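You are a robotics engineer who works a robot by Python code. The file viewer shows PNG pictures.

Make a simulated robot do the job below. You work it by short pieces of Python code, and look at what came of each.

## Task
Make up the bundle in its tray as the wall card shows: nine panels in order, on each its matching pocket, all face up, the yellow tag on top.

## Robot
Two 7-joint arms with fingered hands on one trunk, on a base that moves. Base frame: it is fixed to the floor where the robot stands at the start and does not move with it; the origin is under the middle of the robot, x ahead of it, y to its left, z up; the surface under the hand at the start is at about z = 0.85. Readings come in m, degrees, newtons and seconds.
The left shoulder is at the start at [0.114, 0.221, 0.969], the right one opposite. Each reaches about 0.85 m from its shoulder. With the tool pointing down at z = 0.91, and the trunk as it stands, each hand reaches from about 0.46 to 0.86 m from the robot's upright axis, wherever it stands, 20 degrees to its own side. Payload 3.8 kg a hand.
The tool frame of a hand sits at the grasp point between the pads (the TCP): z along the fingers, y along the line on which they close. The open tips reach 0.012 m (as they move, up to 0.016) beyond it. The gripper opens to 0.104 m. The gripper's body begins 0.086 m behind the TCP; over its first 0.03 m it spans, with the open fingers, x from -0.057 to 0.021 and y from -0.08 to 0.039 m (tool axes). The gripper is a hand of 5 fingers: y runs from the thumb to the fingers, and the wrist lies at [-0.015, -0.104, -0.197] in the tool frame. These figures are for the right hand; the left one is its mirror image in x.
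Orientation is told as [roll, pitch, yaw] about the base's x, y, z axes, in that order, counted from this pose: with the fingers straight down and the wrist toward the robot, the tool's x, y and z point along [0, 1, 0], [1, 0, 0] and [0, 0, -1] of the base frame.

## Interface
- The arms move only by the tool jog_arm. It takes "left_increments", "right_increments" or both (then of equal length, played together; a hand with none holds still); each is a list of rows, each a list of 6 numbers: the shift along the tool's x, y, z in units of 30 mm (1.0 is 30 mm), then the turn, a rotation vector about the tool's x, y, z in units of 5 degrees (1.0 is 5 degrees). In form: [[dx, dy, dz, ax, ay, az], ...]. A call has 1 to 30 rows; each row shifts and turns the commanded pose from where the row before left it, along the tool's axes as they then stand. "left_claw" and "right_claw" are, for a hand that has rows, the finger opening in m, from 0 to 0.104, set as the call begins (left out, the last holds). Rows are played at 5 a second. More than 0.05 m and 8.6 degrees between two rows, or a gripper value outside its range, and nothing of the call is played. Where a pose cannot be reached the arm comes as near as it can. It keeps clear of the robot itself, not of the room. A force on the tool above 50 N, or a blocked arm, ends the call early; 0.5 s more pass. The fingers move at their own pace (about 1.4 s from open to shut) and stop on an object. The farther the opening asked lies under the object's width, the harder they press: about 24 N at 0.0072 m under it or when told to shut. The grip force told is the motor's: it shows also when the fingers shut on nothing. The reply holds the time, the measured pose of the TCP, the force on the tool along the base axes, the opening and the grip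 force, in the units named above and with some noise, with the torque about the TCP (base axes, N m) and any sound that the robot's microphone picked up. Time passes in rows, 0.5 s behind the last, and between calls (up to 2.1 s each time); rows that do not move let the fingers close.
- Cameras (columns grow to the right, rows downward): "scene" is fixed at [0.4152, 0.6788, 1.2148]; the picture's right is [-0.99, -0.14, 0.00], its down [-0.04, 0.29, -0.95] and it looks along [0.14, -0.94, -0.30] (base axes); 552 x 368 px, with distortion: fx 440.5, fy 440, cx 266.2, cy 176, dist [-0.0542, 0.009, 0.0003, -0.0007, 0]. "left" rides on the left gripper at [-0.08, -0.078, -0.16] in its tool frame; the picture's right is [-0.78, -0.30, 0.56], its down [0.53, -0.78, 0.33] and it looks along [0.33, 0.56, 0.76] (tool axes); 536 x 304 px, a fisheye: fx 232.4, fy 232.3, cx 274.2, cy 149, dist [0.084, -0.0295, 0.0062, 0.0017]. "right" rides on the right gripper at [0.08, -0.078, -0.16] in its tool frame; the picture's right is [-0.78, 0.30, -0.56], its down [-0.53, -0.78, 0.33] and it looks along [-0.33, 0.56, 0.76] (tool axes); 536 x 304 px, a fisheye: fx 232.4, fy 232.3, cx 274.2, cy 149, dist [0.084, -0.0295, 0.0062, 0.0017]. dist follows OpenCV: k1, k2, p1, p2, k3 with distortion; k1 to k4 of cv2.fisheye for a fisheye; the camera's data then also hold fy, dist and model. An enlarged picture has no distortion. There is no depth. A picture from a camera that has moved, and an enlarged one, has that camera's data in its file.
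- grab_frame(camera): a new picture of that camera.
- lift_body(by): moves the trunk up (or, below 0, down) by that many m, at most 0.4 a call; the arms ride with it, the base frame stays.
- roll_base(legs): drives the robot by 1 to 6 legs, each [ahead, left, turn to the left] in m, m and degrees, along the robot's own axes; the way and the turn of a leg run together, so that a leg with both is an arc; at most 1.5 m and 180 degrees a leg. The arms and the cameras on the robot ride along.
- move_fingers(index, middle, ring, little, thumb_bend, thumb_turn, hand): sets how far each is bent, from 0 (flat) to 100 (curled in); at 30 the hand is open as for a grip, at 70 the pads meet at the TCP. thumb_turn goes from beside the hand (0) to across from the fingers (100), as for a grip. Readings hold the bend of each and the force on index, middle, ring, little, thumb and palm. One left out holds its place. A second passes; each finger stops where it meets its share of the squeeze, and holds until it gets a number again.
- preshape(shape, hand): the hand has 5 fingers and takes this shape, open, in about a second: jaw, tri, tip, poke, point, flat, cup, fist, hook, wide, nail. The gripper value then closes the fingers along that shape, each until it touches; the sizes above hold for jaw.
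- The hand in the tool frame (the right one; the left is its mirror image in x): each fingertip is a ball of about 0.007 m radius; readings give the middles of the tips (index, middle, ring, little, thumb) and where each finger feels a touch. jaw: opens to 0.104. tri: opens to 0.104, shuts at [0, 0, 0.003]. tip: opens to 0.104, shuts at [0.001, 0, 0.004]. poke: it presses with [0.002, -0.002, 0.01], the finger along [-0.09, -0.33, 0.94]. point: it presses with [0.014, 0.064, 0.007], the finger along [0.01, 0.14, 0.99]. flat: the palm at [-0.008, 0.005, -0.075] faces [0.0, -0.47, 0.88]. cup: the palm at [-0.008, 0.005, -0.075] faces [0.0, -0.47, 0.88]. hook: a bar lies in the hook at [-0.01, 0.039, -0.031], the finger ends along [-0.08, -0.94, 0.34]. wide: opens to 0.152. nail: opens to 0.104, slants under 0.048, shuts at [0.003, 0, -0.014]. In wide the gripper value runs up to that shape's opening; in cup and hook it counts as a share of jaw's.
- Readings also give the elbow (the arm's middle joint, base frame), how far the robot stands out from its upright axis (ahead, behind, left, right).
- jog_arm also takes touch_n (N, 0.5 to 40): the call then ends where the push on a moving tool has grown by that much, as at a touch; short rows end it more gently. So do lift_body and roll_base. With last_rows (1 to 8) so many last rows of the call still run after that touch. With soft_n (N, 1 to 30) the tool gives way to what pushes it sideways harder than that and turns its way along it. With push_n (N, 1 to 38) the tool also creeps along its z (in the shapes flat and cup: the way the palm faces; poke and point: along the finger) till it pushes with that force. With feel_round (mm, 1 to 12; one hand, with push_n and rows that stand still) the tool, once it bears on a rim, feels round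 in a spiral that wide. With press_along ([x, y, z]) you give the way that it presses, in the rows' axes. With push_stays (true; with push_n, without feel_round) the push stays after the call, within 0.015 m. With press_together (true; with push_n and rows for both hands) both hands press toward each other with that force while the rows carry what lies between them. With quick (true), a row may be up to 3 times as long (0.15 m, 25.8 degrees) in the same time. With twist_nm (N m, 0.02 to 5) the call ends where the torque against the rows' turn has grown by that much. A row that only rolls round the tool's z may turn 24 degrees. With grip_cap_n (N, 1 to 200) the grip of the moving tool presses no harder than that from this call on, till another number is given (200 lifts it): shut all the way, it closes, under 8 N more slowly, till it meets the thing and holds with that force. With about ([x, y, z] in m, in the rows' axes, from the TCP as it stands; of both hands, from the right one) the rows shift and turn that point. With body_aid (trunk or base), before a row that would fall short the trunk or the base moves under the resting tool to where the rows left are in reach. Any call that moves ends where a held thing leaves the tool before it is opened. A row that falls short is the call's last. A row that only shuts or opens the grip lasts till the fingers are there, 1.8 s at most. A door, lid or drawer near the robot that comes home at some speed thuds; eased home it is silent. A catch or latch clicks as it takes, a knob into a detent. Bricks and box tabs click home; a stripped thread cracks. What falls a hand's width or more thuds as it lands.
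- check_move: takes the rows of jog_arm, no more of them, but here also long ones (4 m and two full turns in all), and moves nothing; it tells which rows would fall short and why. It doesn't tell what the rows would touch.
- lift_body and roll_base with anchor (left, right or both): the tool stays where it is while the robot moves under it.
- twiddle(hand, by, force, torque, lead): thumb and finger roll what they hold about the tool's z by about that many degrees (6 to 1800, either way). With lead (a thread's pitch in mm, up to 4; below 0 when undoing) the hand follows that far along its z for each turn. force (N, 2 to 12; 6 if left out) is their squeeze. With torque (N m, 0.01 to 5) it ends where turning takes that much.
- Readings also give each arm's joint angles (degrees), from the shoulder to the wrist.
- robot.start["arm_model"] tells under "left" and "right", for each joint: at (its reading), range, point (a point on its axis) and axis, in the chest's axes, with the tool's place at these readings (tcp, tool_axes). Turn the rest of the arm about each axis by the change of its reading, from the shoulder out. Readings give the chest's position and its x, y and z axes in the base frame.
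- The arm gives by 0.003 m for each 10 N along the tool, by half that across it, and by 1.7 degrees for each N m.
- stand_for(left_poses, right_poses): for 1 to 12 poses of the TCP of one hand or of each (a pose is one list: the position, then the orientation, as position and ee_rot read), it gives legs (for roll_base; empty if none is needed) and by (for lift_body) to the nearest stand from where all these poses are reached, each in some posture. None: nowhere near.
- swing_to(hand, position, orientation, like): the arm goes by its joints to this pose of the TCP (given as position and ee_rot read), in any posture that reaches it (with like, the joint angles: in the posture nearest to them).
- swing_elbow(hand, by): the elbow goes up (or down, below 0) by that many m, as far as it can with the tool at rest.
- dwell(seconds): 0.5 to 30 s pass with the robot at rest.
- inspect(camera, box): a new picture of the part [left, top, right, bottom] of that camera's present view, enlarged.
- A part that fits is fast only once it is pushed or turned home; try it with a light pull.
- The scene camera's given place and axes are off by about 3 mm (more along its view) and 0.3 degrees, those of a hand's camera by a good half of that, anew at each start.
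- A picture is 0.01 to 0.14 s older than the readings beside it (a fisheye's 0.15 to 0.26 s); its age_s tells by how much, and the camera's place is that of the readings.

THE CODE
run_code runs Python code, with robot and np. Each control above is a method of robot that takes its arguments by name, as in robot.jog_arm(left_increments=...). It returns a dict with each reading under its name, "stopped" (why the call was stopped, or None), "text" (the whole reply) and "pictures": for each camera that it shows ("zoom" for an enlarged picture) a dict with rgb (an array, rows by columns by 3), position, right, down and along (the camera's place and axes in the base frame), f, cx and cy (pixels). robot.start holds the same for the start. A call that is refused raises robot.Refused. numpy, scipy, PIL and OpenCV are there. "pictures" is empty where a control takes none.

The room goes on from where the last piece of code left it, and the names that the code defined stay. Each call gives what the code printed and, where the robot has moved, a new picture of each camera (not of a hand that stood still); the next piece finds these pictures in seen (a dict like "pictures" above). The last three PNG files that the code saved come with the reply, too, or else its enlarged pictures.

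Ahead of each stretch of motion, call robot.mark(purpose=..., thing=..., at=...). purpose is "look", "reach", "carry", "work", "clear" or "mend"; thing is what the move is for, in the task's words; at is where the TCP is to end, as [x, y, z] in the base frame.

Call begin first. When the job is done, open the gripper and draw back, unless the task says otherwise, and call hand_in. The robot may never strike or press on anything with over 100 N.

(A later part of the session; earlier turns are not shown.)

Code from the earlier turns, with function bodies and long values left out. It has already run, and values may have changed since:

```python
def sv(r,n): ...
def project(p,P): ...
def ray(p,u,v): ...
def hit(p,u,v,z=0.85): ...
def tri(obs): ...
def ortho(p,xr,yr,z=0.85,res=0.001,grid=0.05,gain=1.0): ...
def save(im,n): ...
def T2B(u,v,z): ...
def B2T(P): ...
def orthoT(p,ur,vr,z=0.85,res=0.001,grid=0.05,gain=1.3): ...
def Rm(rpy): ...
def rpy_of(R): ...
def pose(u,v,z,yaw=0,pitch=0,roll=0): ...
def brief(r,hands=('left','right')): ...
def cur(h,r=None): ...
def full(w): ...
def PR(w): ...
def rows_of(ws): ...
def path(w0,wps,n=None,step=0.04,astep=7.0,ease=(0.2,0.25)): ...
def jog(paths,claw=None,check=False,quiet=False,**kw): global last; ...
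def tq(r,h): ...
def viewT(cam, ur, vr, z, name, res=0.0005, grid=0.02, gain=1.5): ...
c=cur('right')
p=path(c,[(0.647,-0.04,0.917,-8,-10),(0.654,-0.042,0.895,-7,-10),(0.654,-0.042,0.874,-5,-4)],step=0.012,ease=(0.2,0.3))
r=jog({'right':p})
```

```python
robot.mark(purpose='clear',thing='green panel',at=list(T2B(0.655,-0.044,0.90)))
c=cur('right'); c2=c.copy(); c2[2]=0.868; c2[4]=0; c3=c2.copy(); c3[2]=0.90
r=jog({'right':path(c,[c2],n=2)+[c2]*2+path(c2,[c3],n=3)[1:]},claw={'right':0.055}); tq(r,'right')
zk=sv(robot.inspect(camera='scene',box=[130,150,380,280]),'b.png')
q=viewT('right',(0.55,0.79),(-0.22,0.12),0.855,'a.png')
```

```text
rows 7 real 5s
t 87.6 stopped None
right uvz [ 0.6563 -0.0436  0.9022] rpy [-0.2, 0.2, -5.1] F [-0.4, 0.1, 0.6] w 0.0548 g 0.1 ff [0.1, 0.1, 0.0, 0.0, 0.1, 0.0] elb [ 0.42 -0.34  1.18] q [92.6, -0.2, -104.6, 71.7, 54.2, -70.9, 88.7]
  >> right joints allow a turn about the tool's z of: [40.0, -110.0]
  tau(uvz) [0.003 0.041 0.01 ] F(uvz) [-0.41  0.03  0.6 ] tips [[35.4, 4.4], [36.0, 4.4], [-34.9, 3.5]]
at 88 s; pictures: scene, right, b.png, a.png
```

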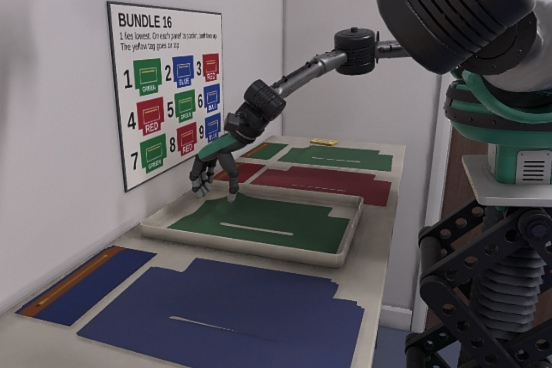

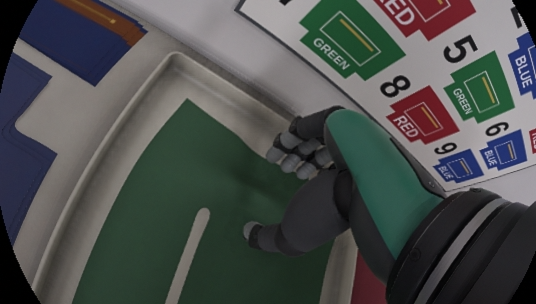

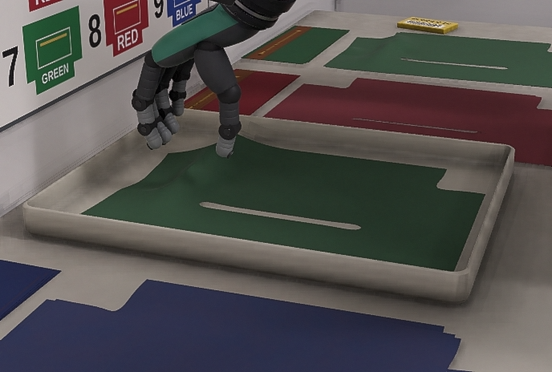

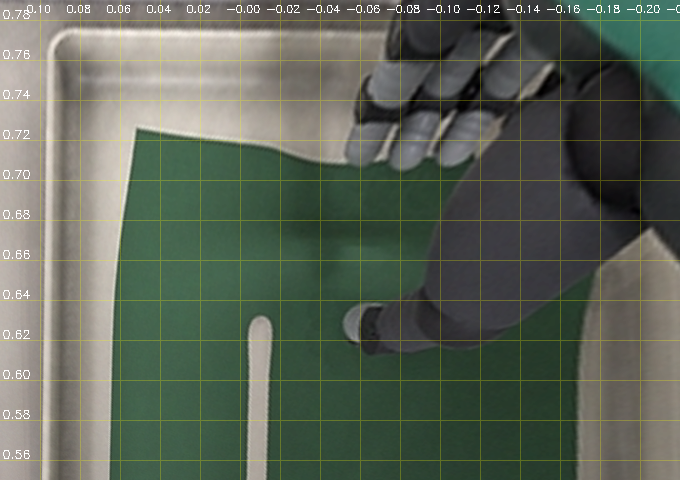

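```python
zk=sv(robot.inspect(camera='scene',box=[160,170,270,240]),'b.png')
q=viewT('left',(0.55,0.79),(-0.22,0.12),0.855,'a.png')
zl=sv(robot.inspect(camera='scene',box=[240,130,400,185]),'c.png')
```

```text
at 88 s; pictures: b.png, a.png, c.png
```

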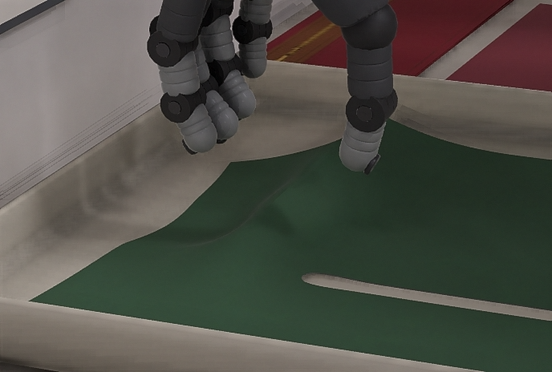

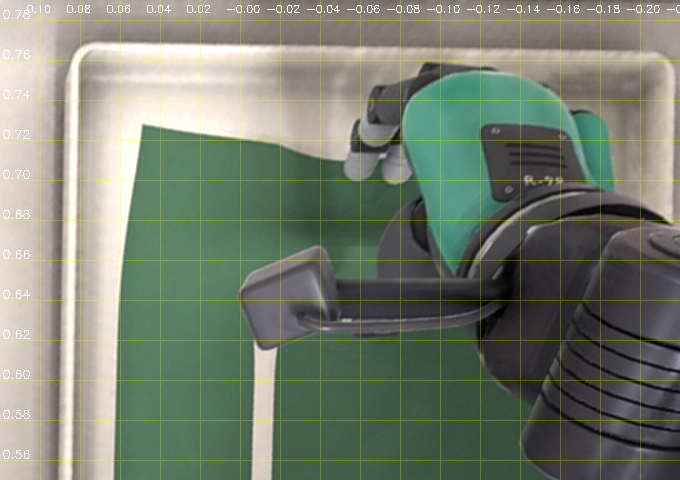

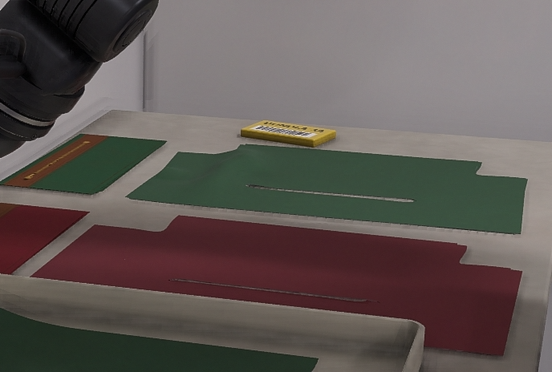

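```python
robot.mark(purpose='work',thing='green panel',at=list(T2B(0.686,-0.07,0.868)))
c=cur('right')
r=jog({'right':path(c,[(0.662,-0.07,0.885,-2,5),(0.663,-0.072,0.871,-2,5)],n=4)})
c=cur('right'); c2=c.copy(); c2[0]+=0.024
r=jog({'right':[c]*6+path(c,[c2],n=5)[1:]},push_n=2); tq(r,'right')
zk=sv(robot.inspect(camera='scene',box=[160,170,270,240]),'b.png')
q=viewT('left',(0.35,0.79),(-0.22,0.12),0.855,'a.png')
```

```text
rows 4 real 3s
t 88.8 stopped None
right uvz [ 0.6624 -0.0718  0.8707] rpy [-0.1, 5.0, -2.0] F [0.6, 0.2, -0.1] w 0.0548 g 0.1 ff [0.0, 0.0, 0.0, 0.0, 0.0, 0.0] elb [ 0.42 -0.36  1.17] q [90.2, 3.7, -105.3, 70.1, 57.7, -65.3, 81.0]
  >> right joints allow a turn about the tool's z of: [50.0, -90.0]
rows 10 real 9s
t 91.2 stopped None
right uvz [ 0.6856 -0.071   0.8694] rpy [-0.1, 4.9, -2.0] F [-0.6, 0.2, 5.0] w 0.054 g 0.1 ff [0.0, 0.1, 0.0, 0.0, 0.1, 0.0] elb [ 0.42 -0.35  1.16] q [88.8, 1.0, -104.3, 62.2, 58.7, -63.3, 76.1]
  >> right joints allow a turn about the tool's z of: [40.0, -80.0]
  tau(uvz) [-0.017 -0.135 -0.04 ] F(uvz) [-0.63  0.09  5.  ] tips [[33.8, 4.1], [33.4, 3.8], [-34.9, 3.5]]
at 91 s; pictures: scene, right, b.png, a.png
```

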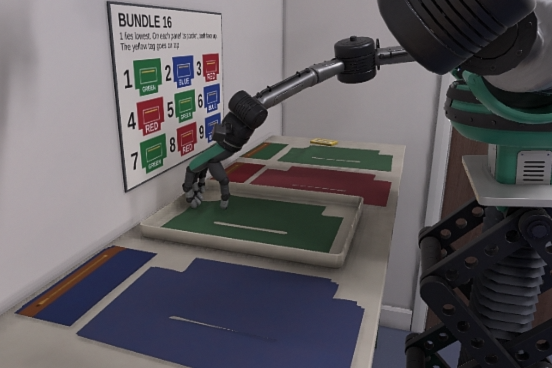

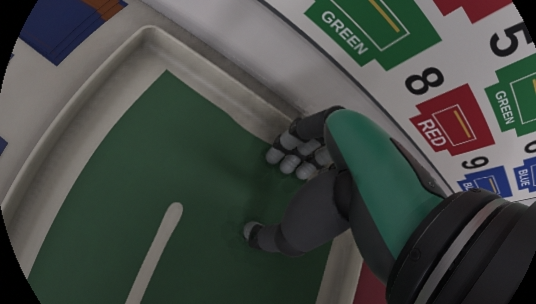

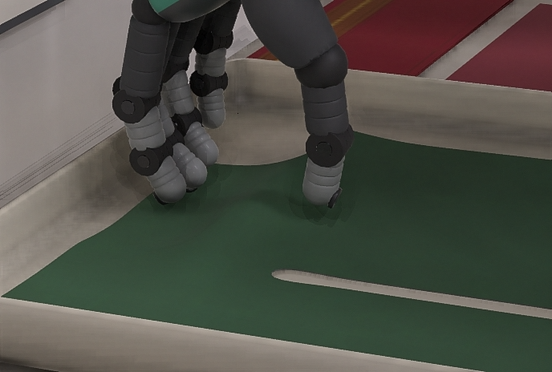

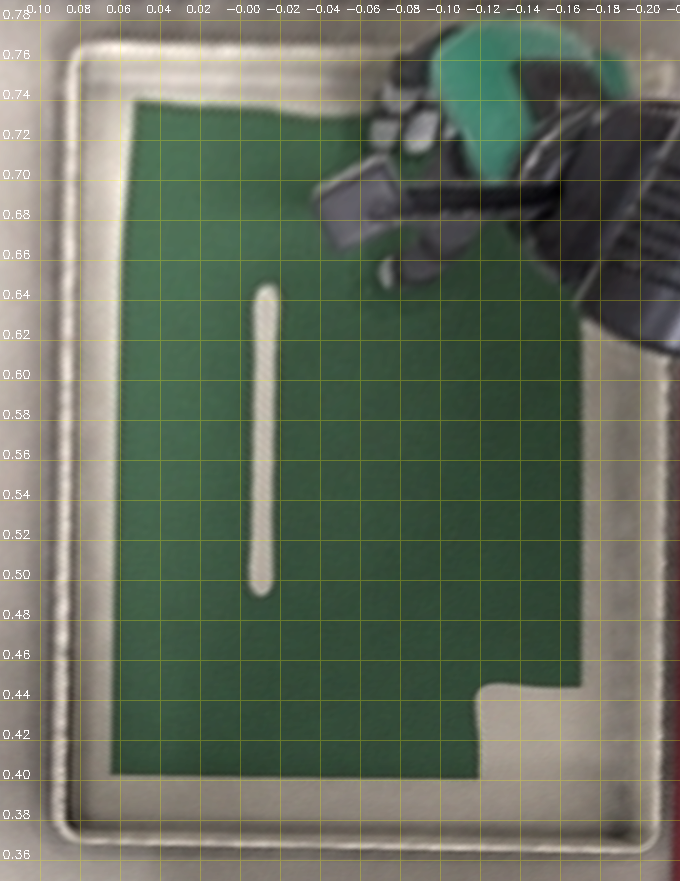

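```python
robot.mark(purpose='reach',thing='green pocket',at=list(T2B(0.726,-0.611,0.865)))
c=cur('right')
p=path(c,[(0.675,-0.085,0.915,-2,2),(0.68,-0.30,0.94,-2,0),(0.715,-0.58,0.91,-1.5,-0.3),(0.724,-0.611,0.874,-1.5,-0.3)],step=0.04,ease=(0.2,0.35))
t=jog({'right':p},check=True); print(t.split('\n')[0])
if t.startswith('every'):
    r=jog({'right':p},claw={'right':0.036}); tq(r,'right')
    zk=sv(robot.inspect(camera='scene',box=[235,110,325,170]),'b.png')
    q=viewT('right',(0.64,0.81),(-0.74,-0.47),0.853,'a.png',res=0.0003)
    q=viewT('left',(0.35,0.79),(-0.22,0.12),0.855,'c.png')
```

```text
every row is in reach
rows 20 real 10s
t 95.8 stopped None
right uvz [ 0.7249 -0.6128  0.8699] rpy [0.1, -0.4, -1.4] F [0.3, 0.2, 0.2] w 0.0374 g 0.0 ff [0.1, 0.0, 0.0, 0.0, 0.0, 0.0] elb [ 0.31 -0.61  1.18] q [87.9, 59.1, -104.5, 61.8, 92.9, -33.0, 6.2]
  >> right joints allow a turn about the tool's z of: [90.0, 0.0]
  tau(uvz) [-0.041 -0.058 -0.02 ] F(uvz) [0.26 0.25 0.2 ] tips [[24.8, 4.4], [24.7, 4.1], [-25.6, 4.0]]
at 96 s; pictures: scene, right, b.png, a.png, c.png
```

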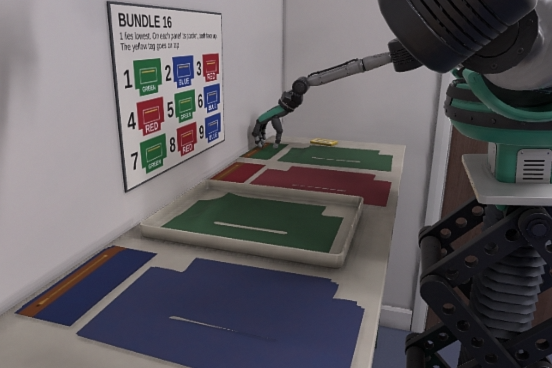

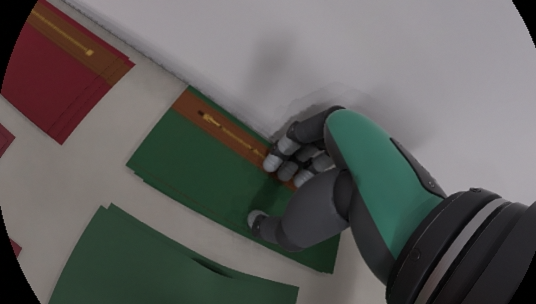

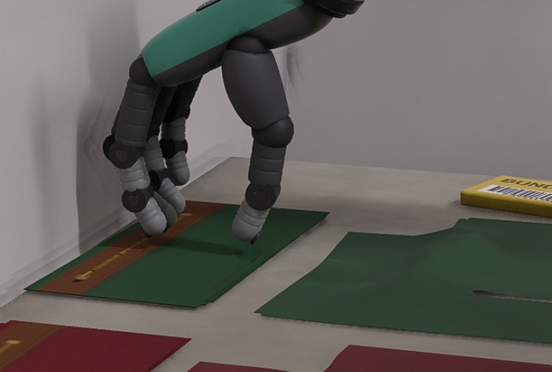

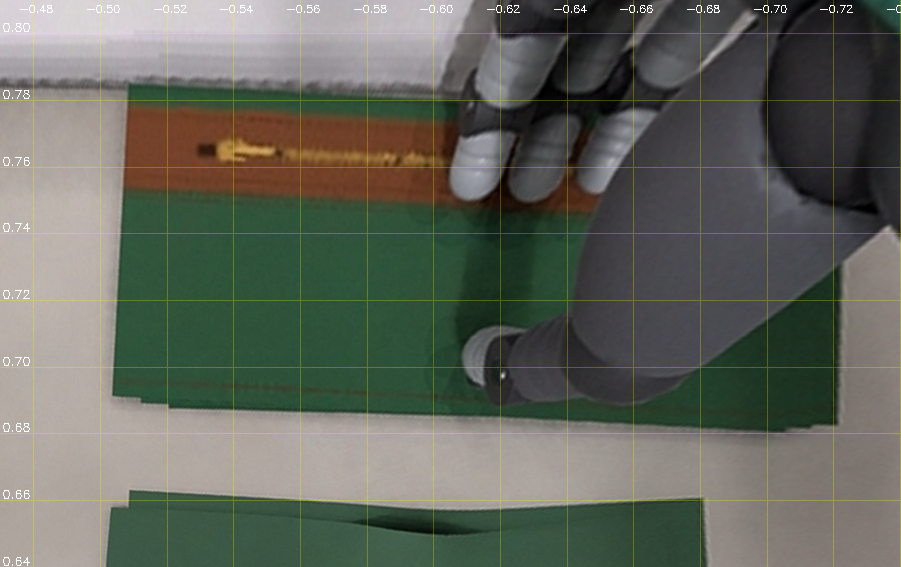

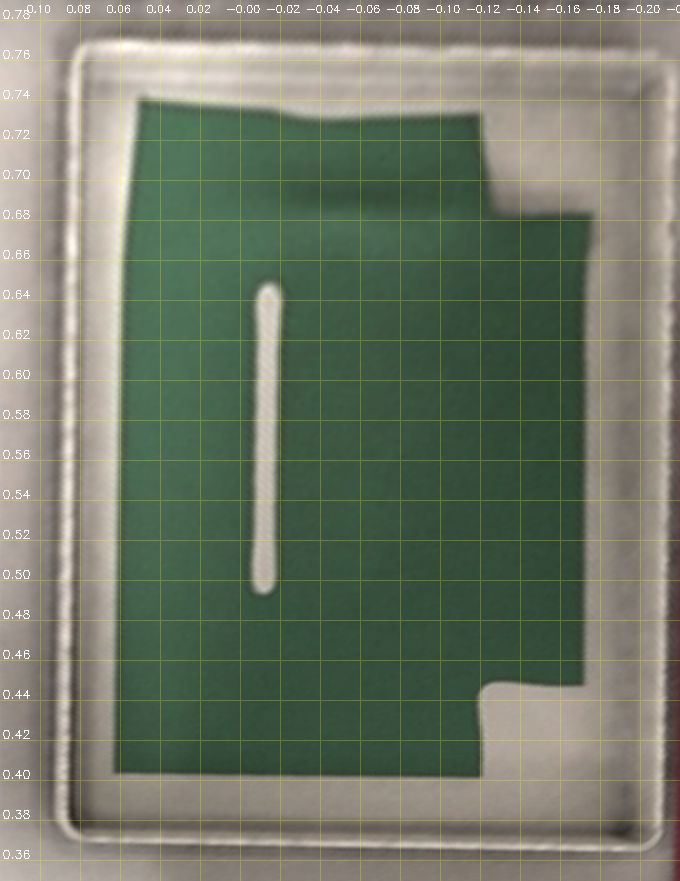

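```python
def dz(c,d,dp=0,du=0,dv=0): return c+np.array([du,dv,d,0,dp,0])
c=cur('right')
r=jog({'right':[c,dz(c,-0.002),dz(c,-0.003)]+[dz(c,-0.003)]*6},push_n=1.5); tq(r,'right')
r=robot.dwell(seconds=0.5); last=r; brief(r,['right']); tq(r,'right')
```

```text
rows 8 real 6s
t 97.7 stopped None
right uvz [ 0.7249 -0.6128  0.8635] rpy [0.1, -0.4, -1.4] F [0.7, -0.1, 1.2] w 0.0374 g 0.1 ff [0.0, 0.1, 0.0, 0.1, 0.1, 0.1] elb [ 0.31 -0.6   1.17] q [86.9, 58.4, -104.3, 60.8, 93.2, -32.2, 5.9]
  >> left_mean force: [-0.12, -0.02, -0.01]
  >> right_mean force: [-0.15, -0.2, 0.03]
  >> right joints allow a turn about the tool's z of: [0.0, 0.0]
  tau(uvz) [-0.018  0.048  0.02 ] F(uvz) [0.71 0.02 1.2 ] tips [[24.8, 4.4], [24.7, 4.1], [-25.6, 4.0]]
t 98.2 stopped None
right uvz [ 0.7249 -0.6129  0.8635] rpy [0.1, -0.4, -1.4] F [0.0, -0.1, 1.7] w 0.0374 g 0.1 ff [0.0, 0.0, 0.0, 0.0, 0.0, 0.1] elb [ 0.31 -0.6   1.17] q [86.9, 58.4, -104.3, 60.8, 93.2, -32.2, 5.8]
  >> left_mean force: [0.22, 0.22, -0.62]
  >> right_mean force: [-0.32, -0.09, 1.27]
  tau(uvz) [-0.02  -0.003  0.   ] F(uvz) [ 0.02 -0.1   1.7 ] tips [[24.8, 4.4], [24.7, 4.1], [-25.6, 4.0]]
at 98 s; pictures: scene, right
```

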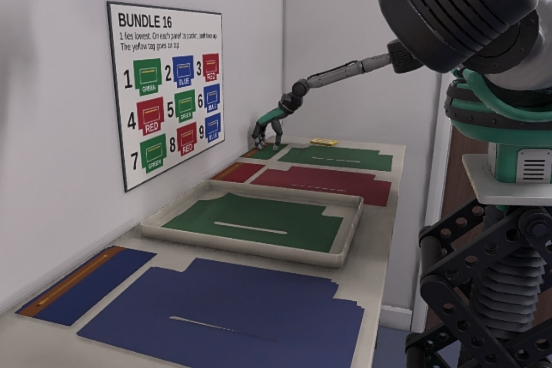

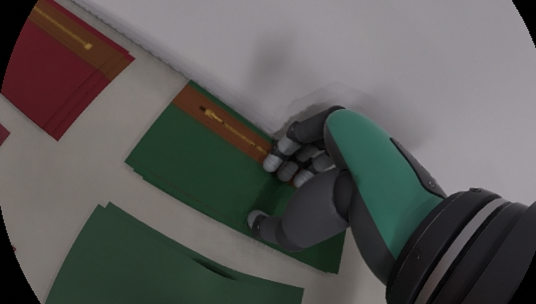

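```python
robot.mark(purpose='work',thing='green pocket',at=list(T2B(0.725,-0.613,0.864)))
c=cur('right')
r=jog({'right':[c]*3},claw={'right':0.0},grip_cap_n=5,push_n=2); tq(r,'right')
zk=sv(robot.inspect(camera='scene',box=[235,125,305,170]),'a.png')
r=jog({'right':[c]*3}); tq(r,'right')
zk=sv(robot.inspect(camera='scene',box=[235,125,305,170]),'b.png')
zj=sv(robot.inspect(camera='right',box=[110,70,350,290]),'c.png')
```

```text
rows 2 real 5s
t 99.1 stopped None
right uvz [ 0.7246 -0.6126  0.8637] rpy [0.1, -0.4, -1.4] F [-0.8, -0.6, 2.7] w 0.0216 g 0.0 ff [0.0, 0.0, 0.0, 0.1, 0.0, 0.0] elb [ 0.31 -0.6   1.17] q [86.9, 58.4, -104.3, 60.8, 93.2, -32.3, 5.9]
  >> left_mean force: [0.18, 0.0, -0.02]
  >> right_mean force: [-0.57, 0.09, 1.82]
  >> right joints allow a turn about the tool's z of: [0.0, 0.0]
  tau(uvz) [-0.003  0.02   0.   ] F(uvz) [-0.69 -0.73  2.7 ] tips [[16.8, 4.3], [15.1, 4.0], [-19.3, 2.6]]
rows 2 real 7s
t 100.3 stopped None
right uvz [ 0.7244 -0.6129  0.8645] rpy [0.1, -0.5, -1.4] F [0.7, -0.1, 3.0] w 0.0 g 4.3 ff [0.0, 0.0, 0.1, 0.0, 0.0, 0.1] elb [ 0.31 -0.6   1.17] q [87.0, 58.6, -104.3, 61.1, 93.0, -32.2, 6.0]
  >> left_mean force: [-0.09, 0.15, 0.57]
  >> right_mean force: [-0.35, -0.16, 3.06]
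  >> right joints allow a turn about the tool's z of: [0.0, 0.0]
  tau(uvz) [-0.003 -0.041  0.   ] F(uvz) [0.71 0.02 3.  ] tips [[2.9, 3.2], [2.3, 5.0], [-11.5, 2.9]]
at 101 s; pictures: scene, right, a.png, b.png, c.png
```

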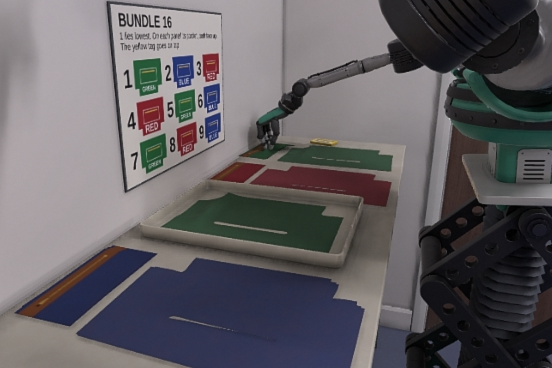

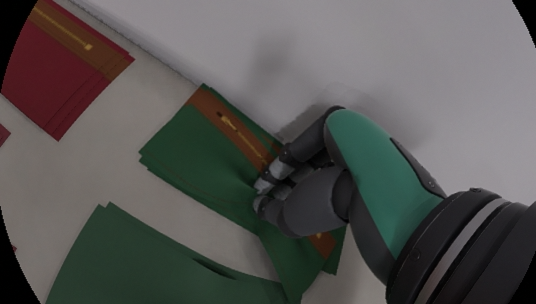

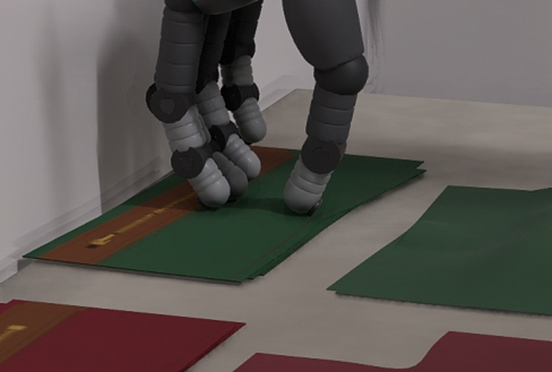

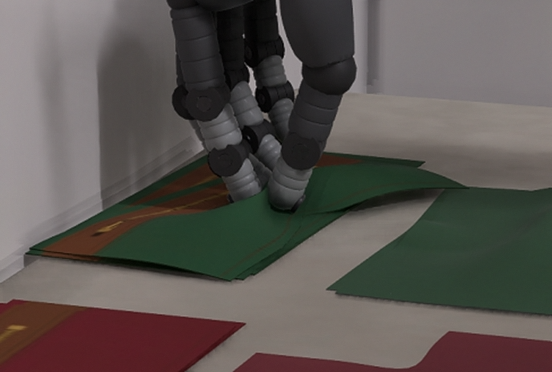

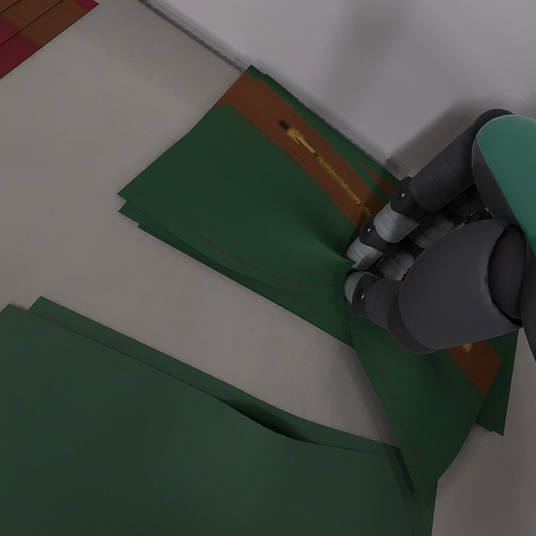

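```python
robot.mark(purpose='carry',thing='green pocket',at=list(T2B(0.57,-0.065,0.875)))
c=cur('right')
r=jog({'right':path(c,[(0.715,-0.612,0.91,-1.5,-0.3)],n=5)}); tq(r,'right')
zk=sv(robot.inspect(camera='scene',box=[230,105,320,170]),'b.png')
zj=sv(robot.inspect(camera='right',box=[110,70,350,290]),'c.png')
```

```text
rows 5 real 9s
t 102.2 stopped None
right uvz [ 0.7143 -0.6113  0.9077] rpy [0.2, -0.1, -1.5] F [-0.6, 0.3, -0.1] w 0.0 g 4.9 ff [0.1, 0.0, 0.1, 0.1, 0.0, 0.1] elb [ 0.29 -0.62  1.19] q [91.9, 63.4, -103.1, 68.1, 89.2, -38.2, 9.3]
  >> right joints allow a turn about the tool's z of: [100.0, -40.0]
  tau(uvz) [-0.002  0.01  -0.01 ] F(uvz) [-0.64  0.19 -0.1 ] tips [[3.6, 4.6], [0.7, 3.9], [-9.3, 2.6]]
at 102 s; pictures: scene, right, b.png, c.png
```

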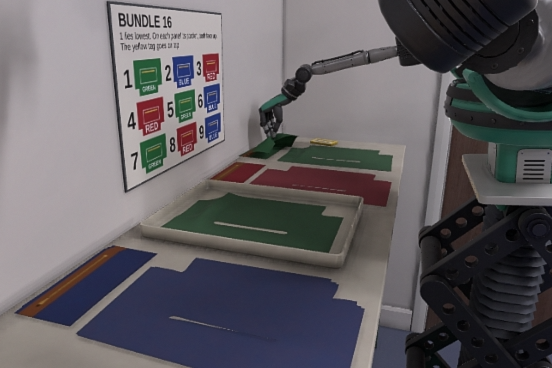

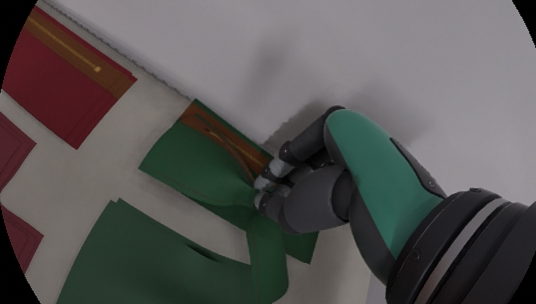

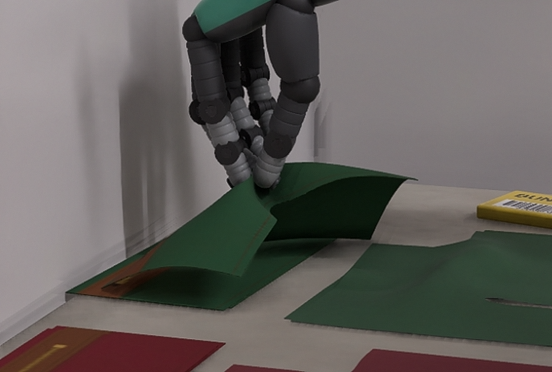

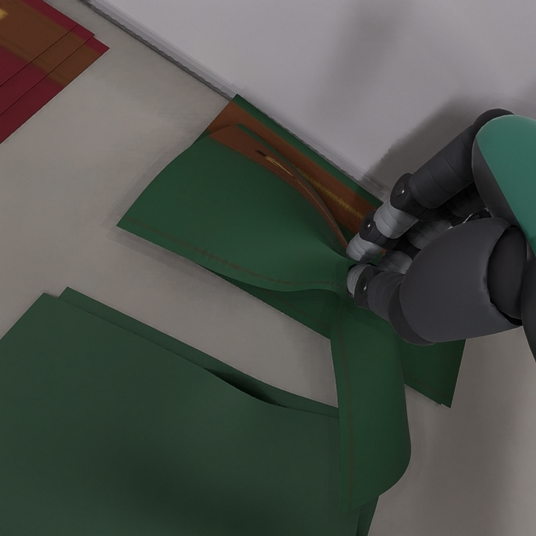

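```python
c=cur('right')
p=path(c,[(0.66,-0.52,0.955,10,0),(0.59,-0.25,0.965,55,0),(0.57,-0.05,0.935,90,0)],step=0.04,astep=7,ease=(0.2,0.3))
t=jog({'right':p},check=True); print(t.split('\n')[0])
if t.startswith('every'):
    r=jog({'right':p}); tq(r,'right')
    zk=sv(robot.inspect(camera='scene',box=[150,120,380,270]),'b.png')
    q=viewT('left',(0.35,0.79),(-0.22,0.12),0.90,'c.png')
    q=viewT('right',(0.35,0.79),(-0.22,0.12),0.90,'a.png')
```

```text
every row is in reach
rows 20 real 18s
t 106.5 stopped None
right uvz [ 0.5697 -0.0494  0.9338] rpy [0.3, 0.2, 90.1] F [0.4, -0.3, -0.8] w 0.0 g 5.1 ff [0.1, 0.0, 0.1, 0.1, 0.1, 0.0] elb [ 0.42 -0.44  1.17] q [89.5, 18.0, -95.0, 81.8, 105.8, -50.5, -33.8]
  >> right joints allow a turn about the tool's z of: [170.0, -70.0]
  tau(uvz) [-0.02  -0.003 -0.02 ] F(uvz) [ 0.45 -0.23 -0.8 ] tips [[3.6, 4.6], [0.7, 3.9], [-9.3, 2.6]]
at 107 s; pictures: scene, right, b.png, c.png, a.png
```

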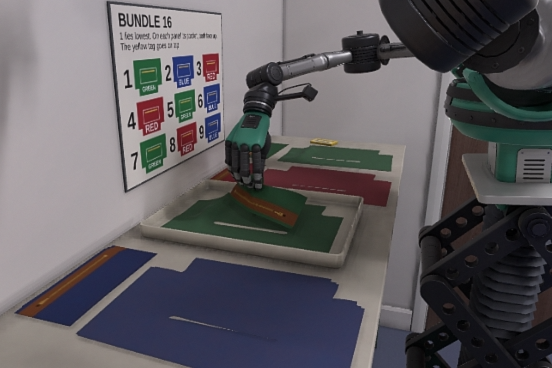

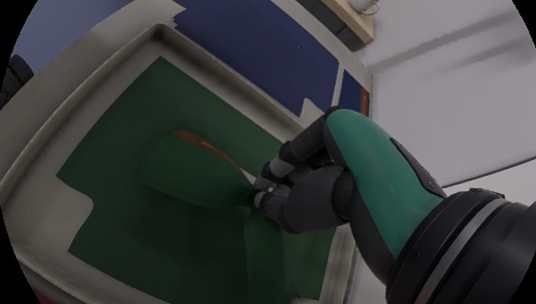

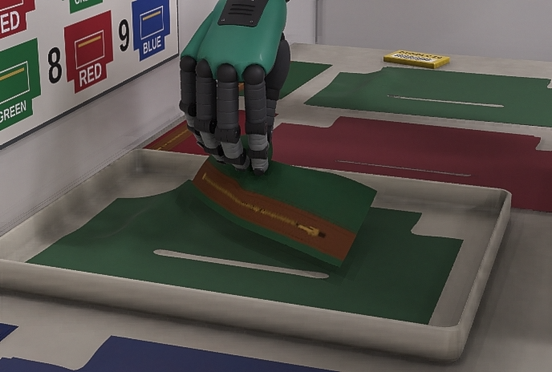

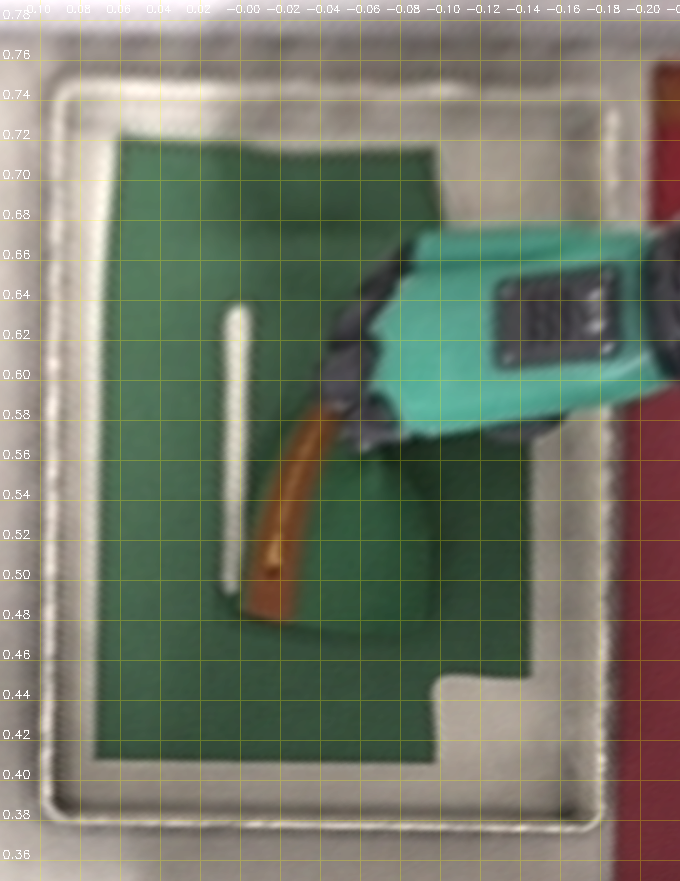

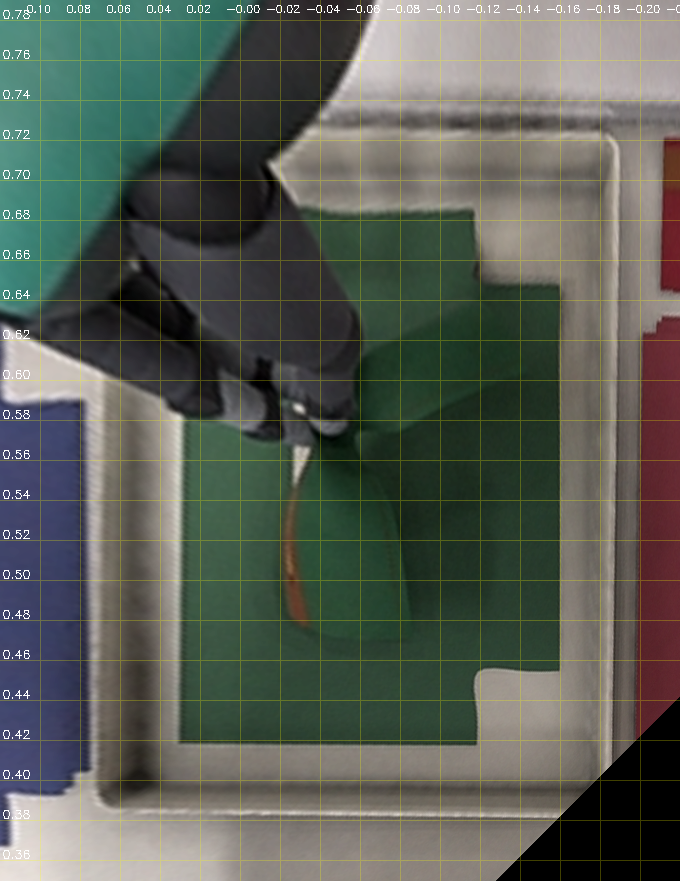

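```python
c=cur('right')
p=path(c,[(0.569,-0.05,0.905,90,-8),(0.567,-0.066,0.876,90,-6)],step=0.012,ease=(0.2,0.3))
r=jog({'right':p}); tq(r,'right')
zk=sv(robot.inspect(camera='scene',box=[170,150,340,260]),'b.png')
q=viewT('right',(0.35,0.79),(-0.22,0.12),0.86,'a.png',gain=2)
```

```text
rows 7 real 9s
t 108.4 stopped None
right uvz [ 0.5679 -0.0678  0.8768] rpy [-0.2, -6.1, 90.0] F [0.7, 0.5, -0.1] w 0.0 g 5.7 ff [0.0, 0.1, 0.1, 0.0, 0.1, 0.1] elb [ 0.4  -0.46  1.13] q [79.7, 23.4, -93.1, 83.1, 105.3, -43.4, -43.0]
  >> right joints allow a turn about the tool's z of: [20.0, -80.0]
  tau(uvz) [-0.012  0.008 -0.01 ] F(uvz) [ 0.6   0.61 -0.1 ] tips [[3.6, 4.6], [0.7, 3.9], [-9.3, 2.6]]
at 108 s; pictures: scene, right, b.png, a.png
```

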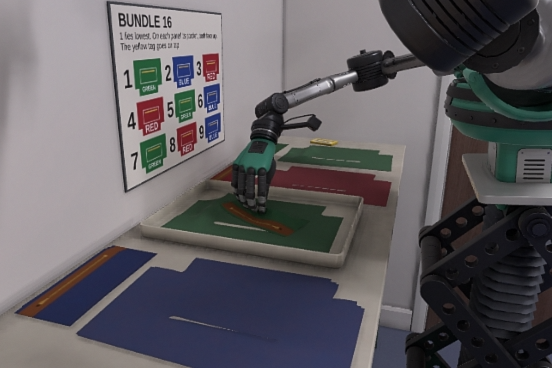

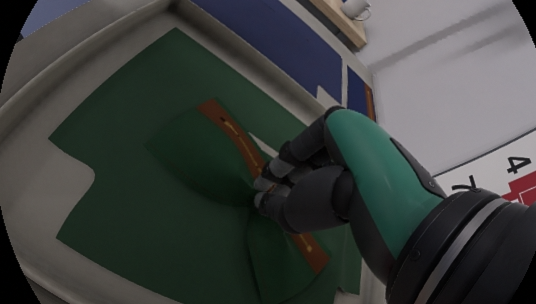

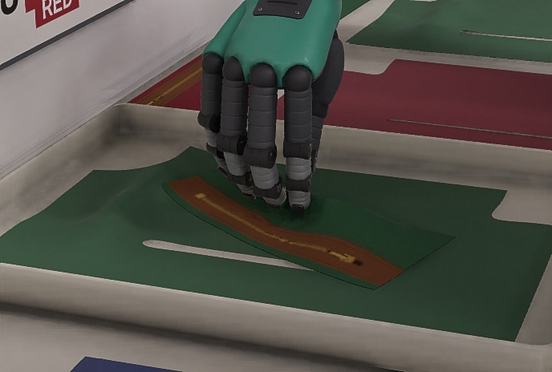

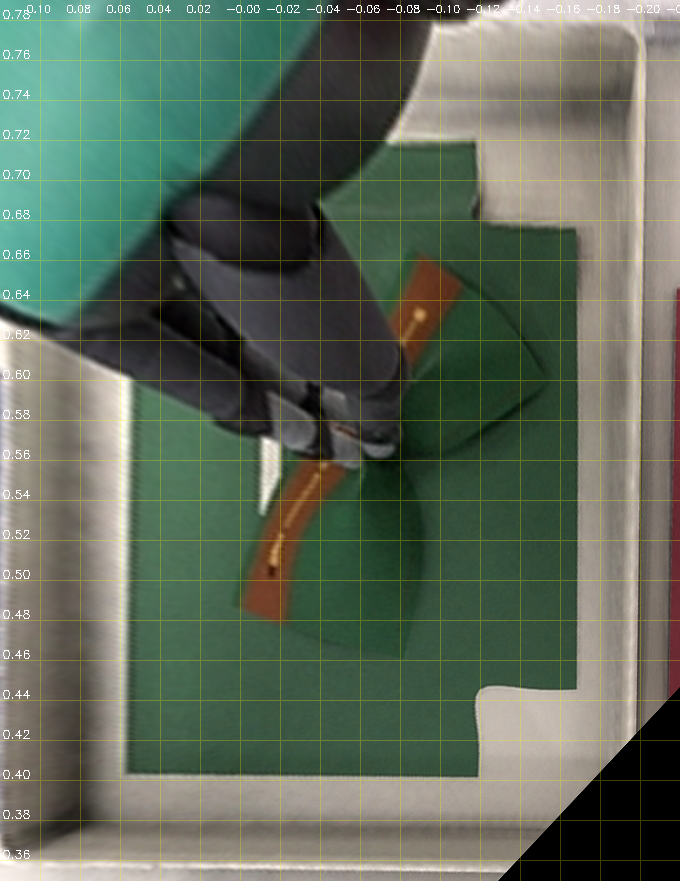

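```python
c=cur('right')
p=path(c,[(0.57,-0.066,0.874,112,-3)],n=5)
r=jog({'right':p})
robot.mark(purpose='clear',thing='green pocket',at=list(T2B(0.57,-0.066,0.92)))
c=cur('right'); c3=dz(c,0.045)
r=jog({'right':[c]*3+path(c,[c3],n=4)[1:]},claw={'right':0.05}); tq(r,'right')
zk=sv(robot.inspect(camera='scene',box=[170,150,340,260]),'b.png')
q=viewT('right',(0.35,0.79),(-0.22,0.12),0.857,'a.png',gain=2)
```

```text
rows 5 real 8s
t 109.9 stopped None
right uvz [ 0.5706 -0.0639  0.8738] rpy [-0.2, -3.3, 112.0] F [-0.2, -0.6, 0.3] w 0.0 g 5.4 ff [0.0, 0.1, 0.0, 0.0, 0.0, 0.0] elb [ 0.41 -0.41  1.12] q [78.4, 13.2, -88.8, 66.0, 114.2, -62.8, -70.4]
  >> right joints allow a turn about the tool's z of: [40.0, -40.0]
rows 6 real 10s
t 112.3 stopped None
right uvz [ 0.5695 -0.0637  0.9193] rpy [-0.4, -3.0, 111.9] F [0.9, 0.0, -0.9] w 0.0491 g 0.0 ff [0.0, 0.0, 0.0, 0.0, 0.0, 0.1] elb [ 0.42 -0.42  1.15] q [82.9, 14.7, -88.3, 69.7, 115.9, -64.7, -66.5]
  >> right joints allow a turn about the tool's z of: [210.0, -50.0]
  tau(uvz) [-0.02   0.057  0.   ] F(uvz) [ 0.89  0.15 -0.9 ] tips [[31.8, 4.4], [31.8, 4.1], [-32.1, 3.4]]
at 112 s; pictures: scene, right, b.png, a.png
```

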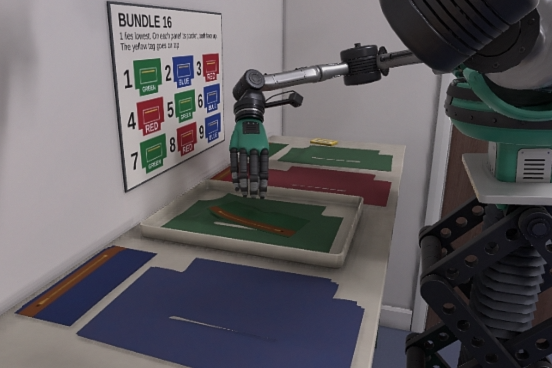

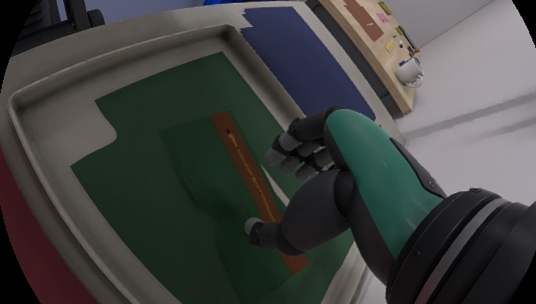

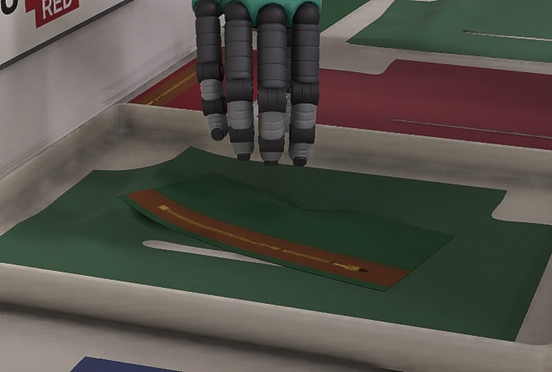

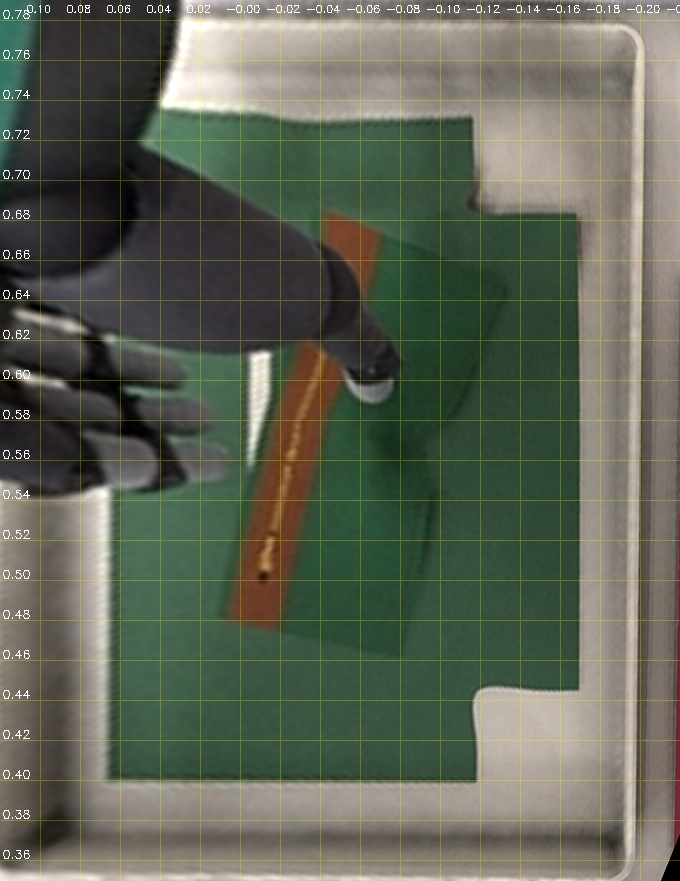

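```python
robot.mark(purpose='work',thing='green pocket',at=list(T2B(0.572,-0.054,0.868)))
c=cur('right')
r=jog({'right':path(c,[(0.572,-0.054,0.872,104,-0.3,0)],n=4)})
c=cur('right'); c2=c.copy(); c2[3]+=15
r=jog({'right':[c]*6+path(c,[c2],n=4)[1:]},push_n=2.5); tq(r,'right')
q=viewT('right',(0.35,0.79),(-0.22,0.12),0.857,'a.png',gain=2)
zk=sv(robot.inspect(camera='scene',box=[170,150,340,260]),'b.png')
```

```text
rows 4 real 3s
t 113.5 stopped None
right uvz [ 0.572  -0.0544  0.8707] rpy [0.6, -0.3, 104.0] F [0.4, 0.1, 0.3] w 0.0491 g 0.0 ff [0.0, 0.0, 0.0, 0.0, 0.1, 0.0] elb [ 0.42 -0.41  1.13] q [79.9, 12.8, -91.6, 68.6, 110.1, -57.5, -58.6]
  >> right joints allow a turn about the tool's z of: [30.0, -40.0]
rows 9 real 11s
t 115.8 stopped None
right uvz [ 0.5706 -0.0523  0.867 ] rpy [0.3, -0.2, 119.1] F [0.4, 0.2, 3.3] w 0.0499 g 0.1 ff [0.0, 0.1, 0.0, 0.0, 0.0, 0.0] elb [ 0.41 -0.38  1.12] q [78.4, 6.3, -88.6, 57.3, 113.0, -69.1, -76.6]
  >> right joints allow a turn about the tool's z of: [200.0, -30.0]
  tau(uvz) [-0.008 -0.012 -0.03 ] F(uvz) [0.36 0.27 3.3 ] tips [[31.1, 2.4], [31.8, 4.1], [-32.4, 2.9]]
at 116 s; pictures: scene, right, a.png, b.png
```

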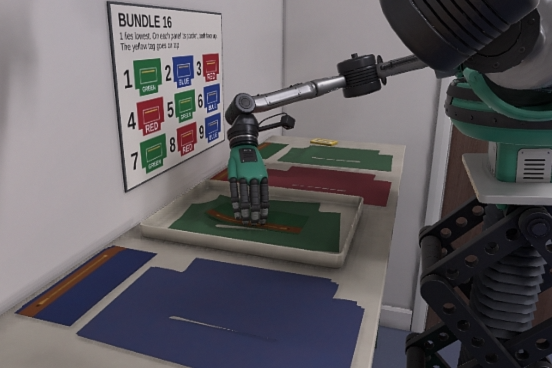

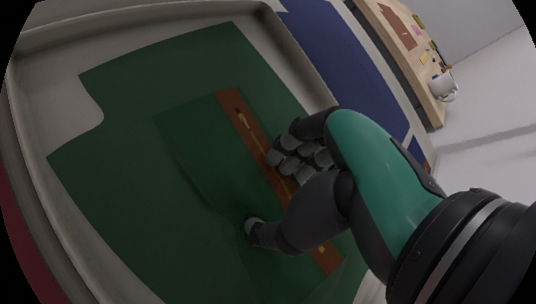

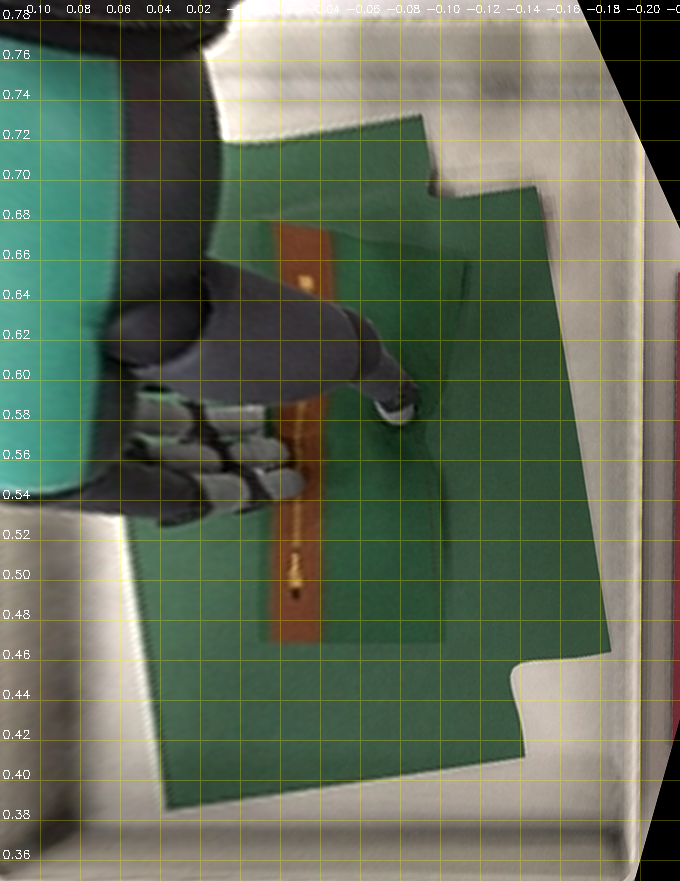

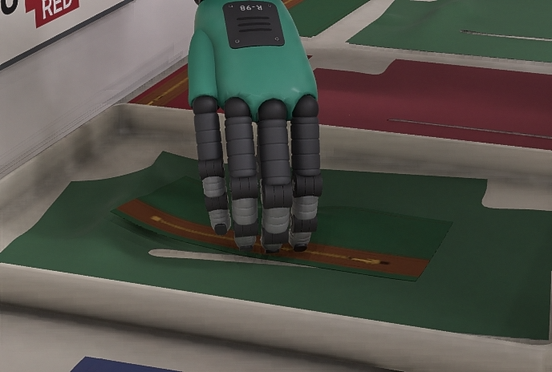

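```python
robot.mark(purpose='mend',thing='green panel',at=list(T2B(0.571,-0.053,0.867)))
c=cur('right'); c2=c.copy(); c2[3]-=10
r=jog({'right':path(c,[c2],n=3)},push_n=3); tq(r,'right')
q=viewT('right',(0.35,0.79),(-0.22,0.12),0.857,'a.png',gain=2)
q=viewT('left',(0.29,0.81),(0.08,0.42),0.854,'b.png',gain=1.8)
```

```text
rows 3 real 8s
t 116.9 stopped None
right uvz [ 0.5715 -0.0541  0.8667] rpy [0.3, -0.2, 109.4] F [-0.9, 0.5, 2.9] w 0.0503 g 0.1 ff [0.0, 0.0, 0.0, 0.1, 0.0, 0.1] elb [ 0.41 -0.4   1.12] q [78.3, 10.6, -89.3, 64.8, 110.0, -61.9, -65.1]
  >> right joints allow a turn about the tool's z of: [190.0, -40.0]
  tau(uvz) [0.077 0.023 0.03 ] F(uvz) [-0.97  0.34  2.9 ] tips [[31.4, 4.2], [32.4, 3.8], [-32.7, 2.6]]
at 117 s; pictures: scene, right, a.png, b.png
```

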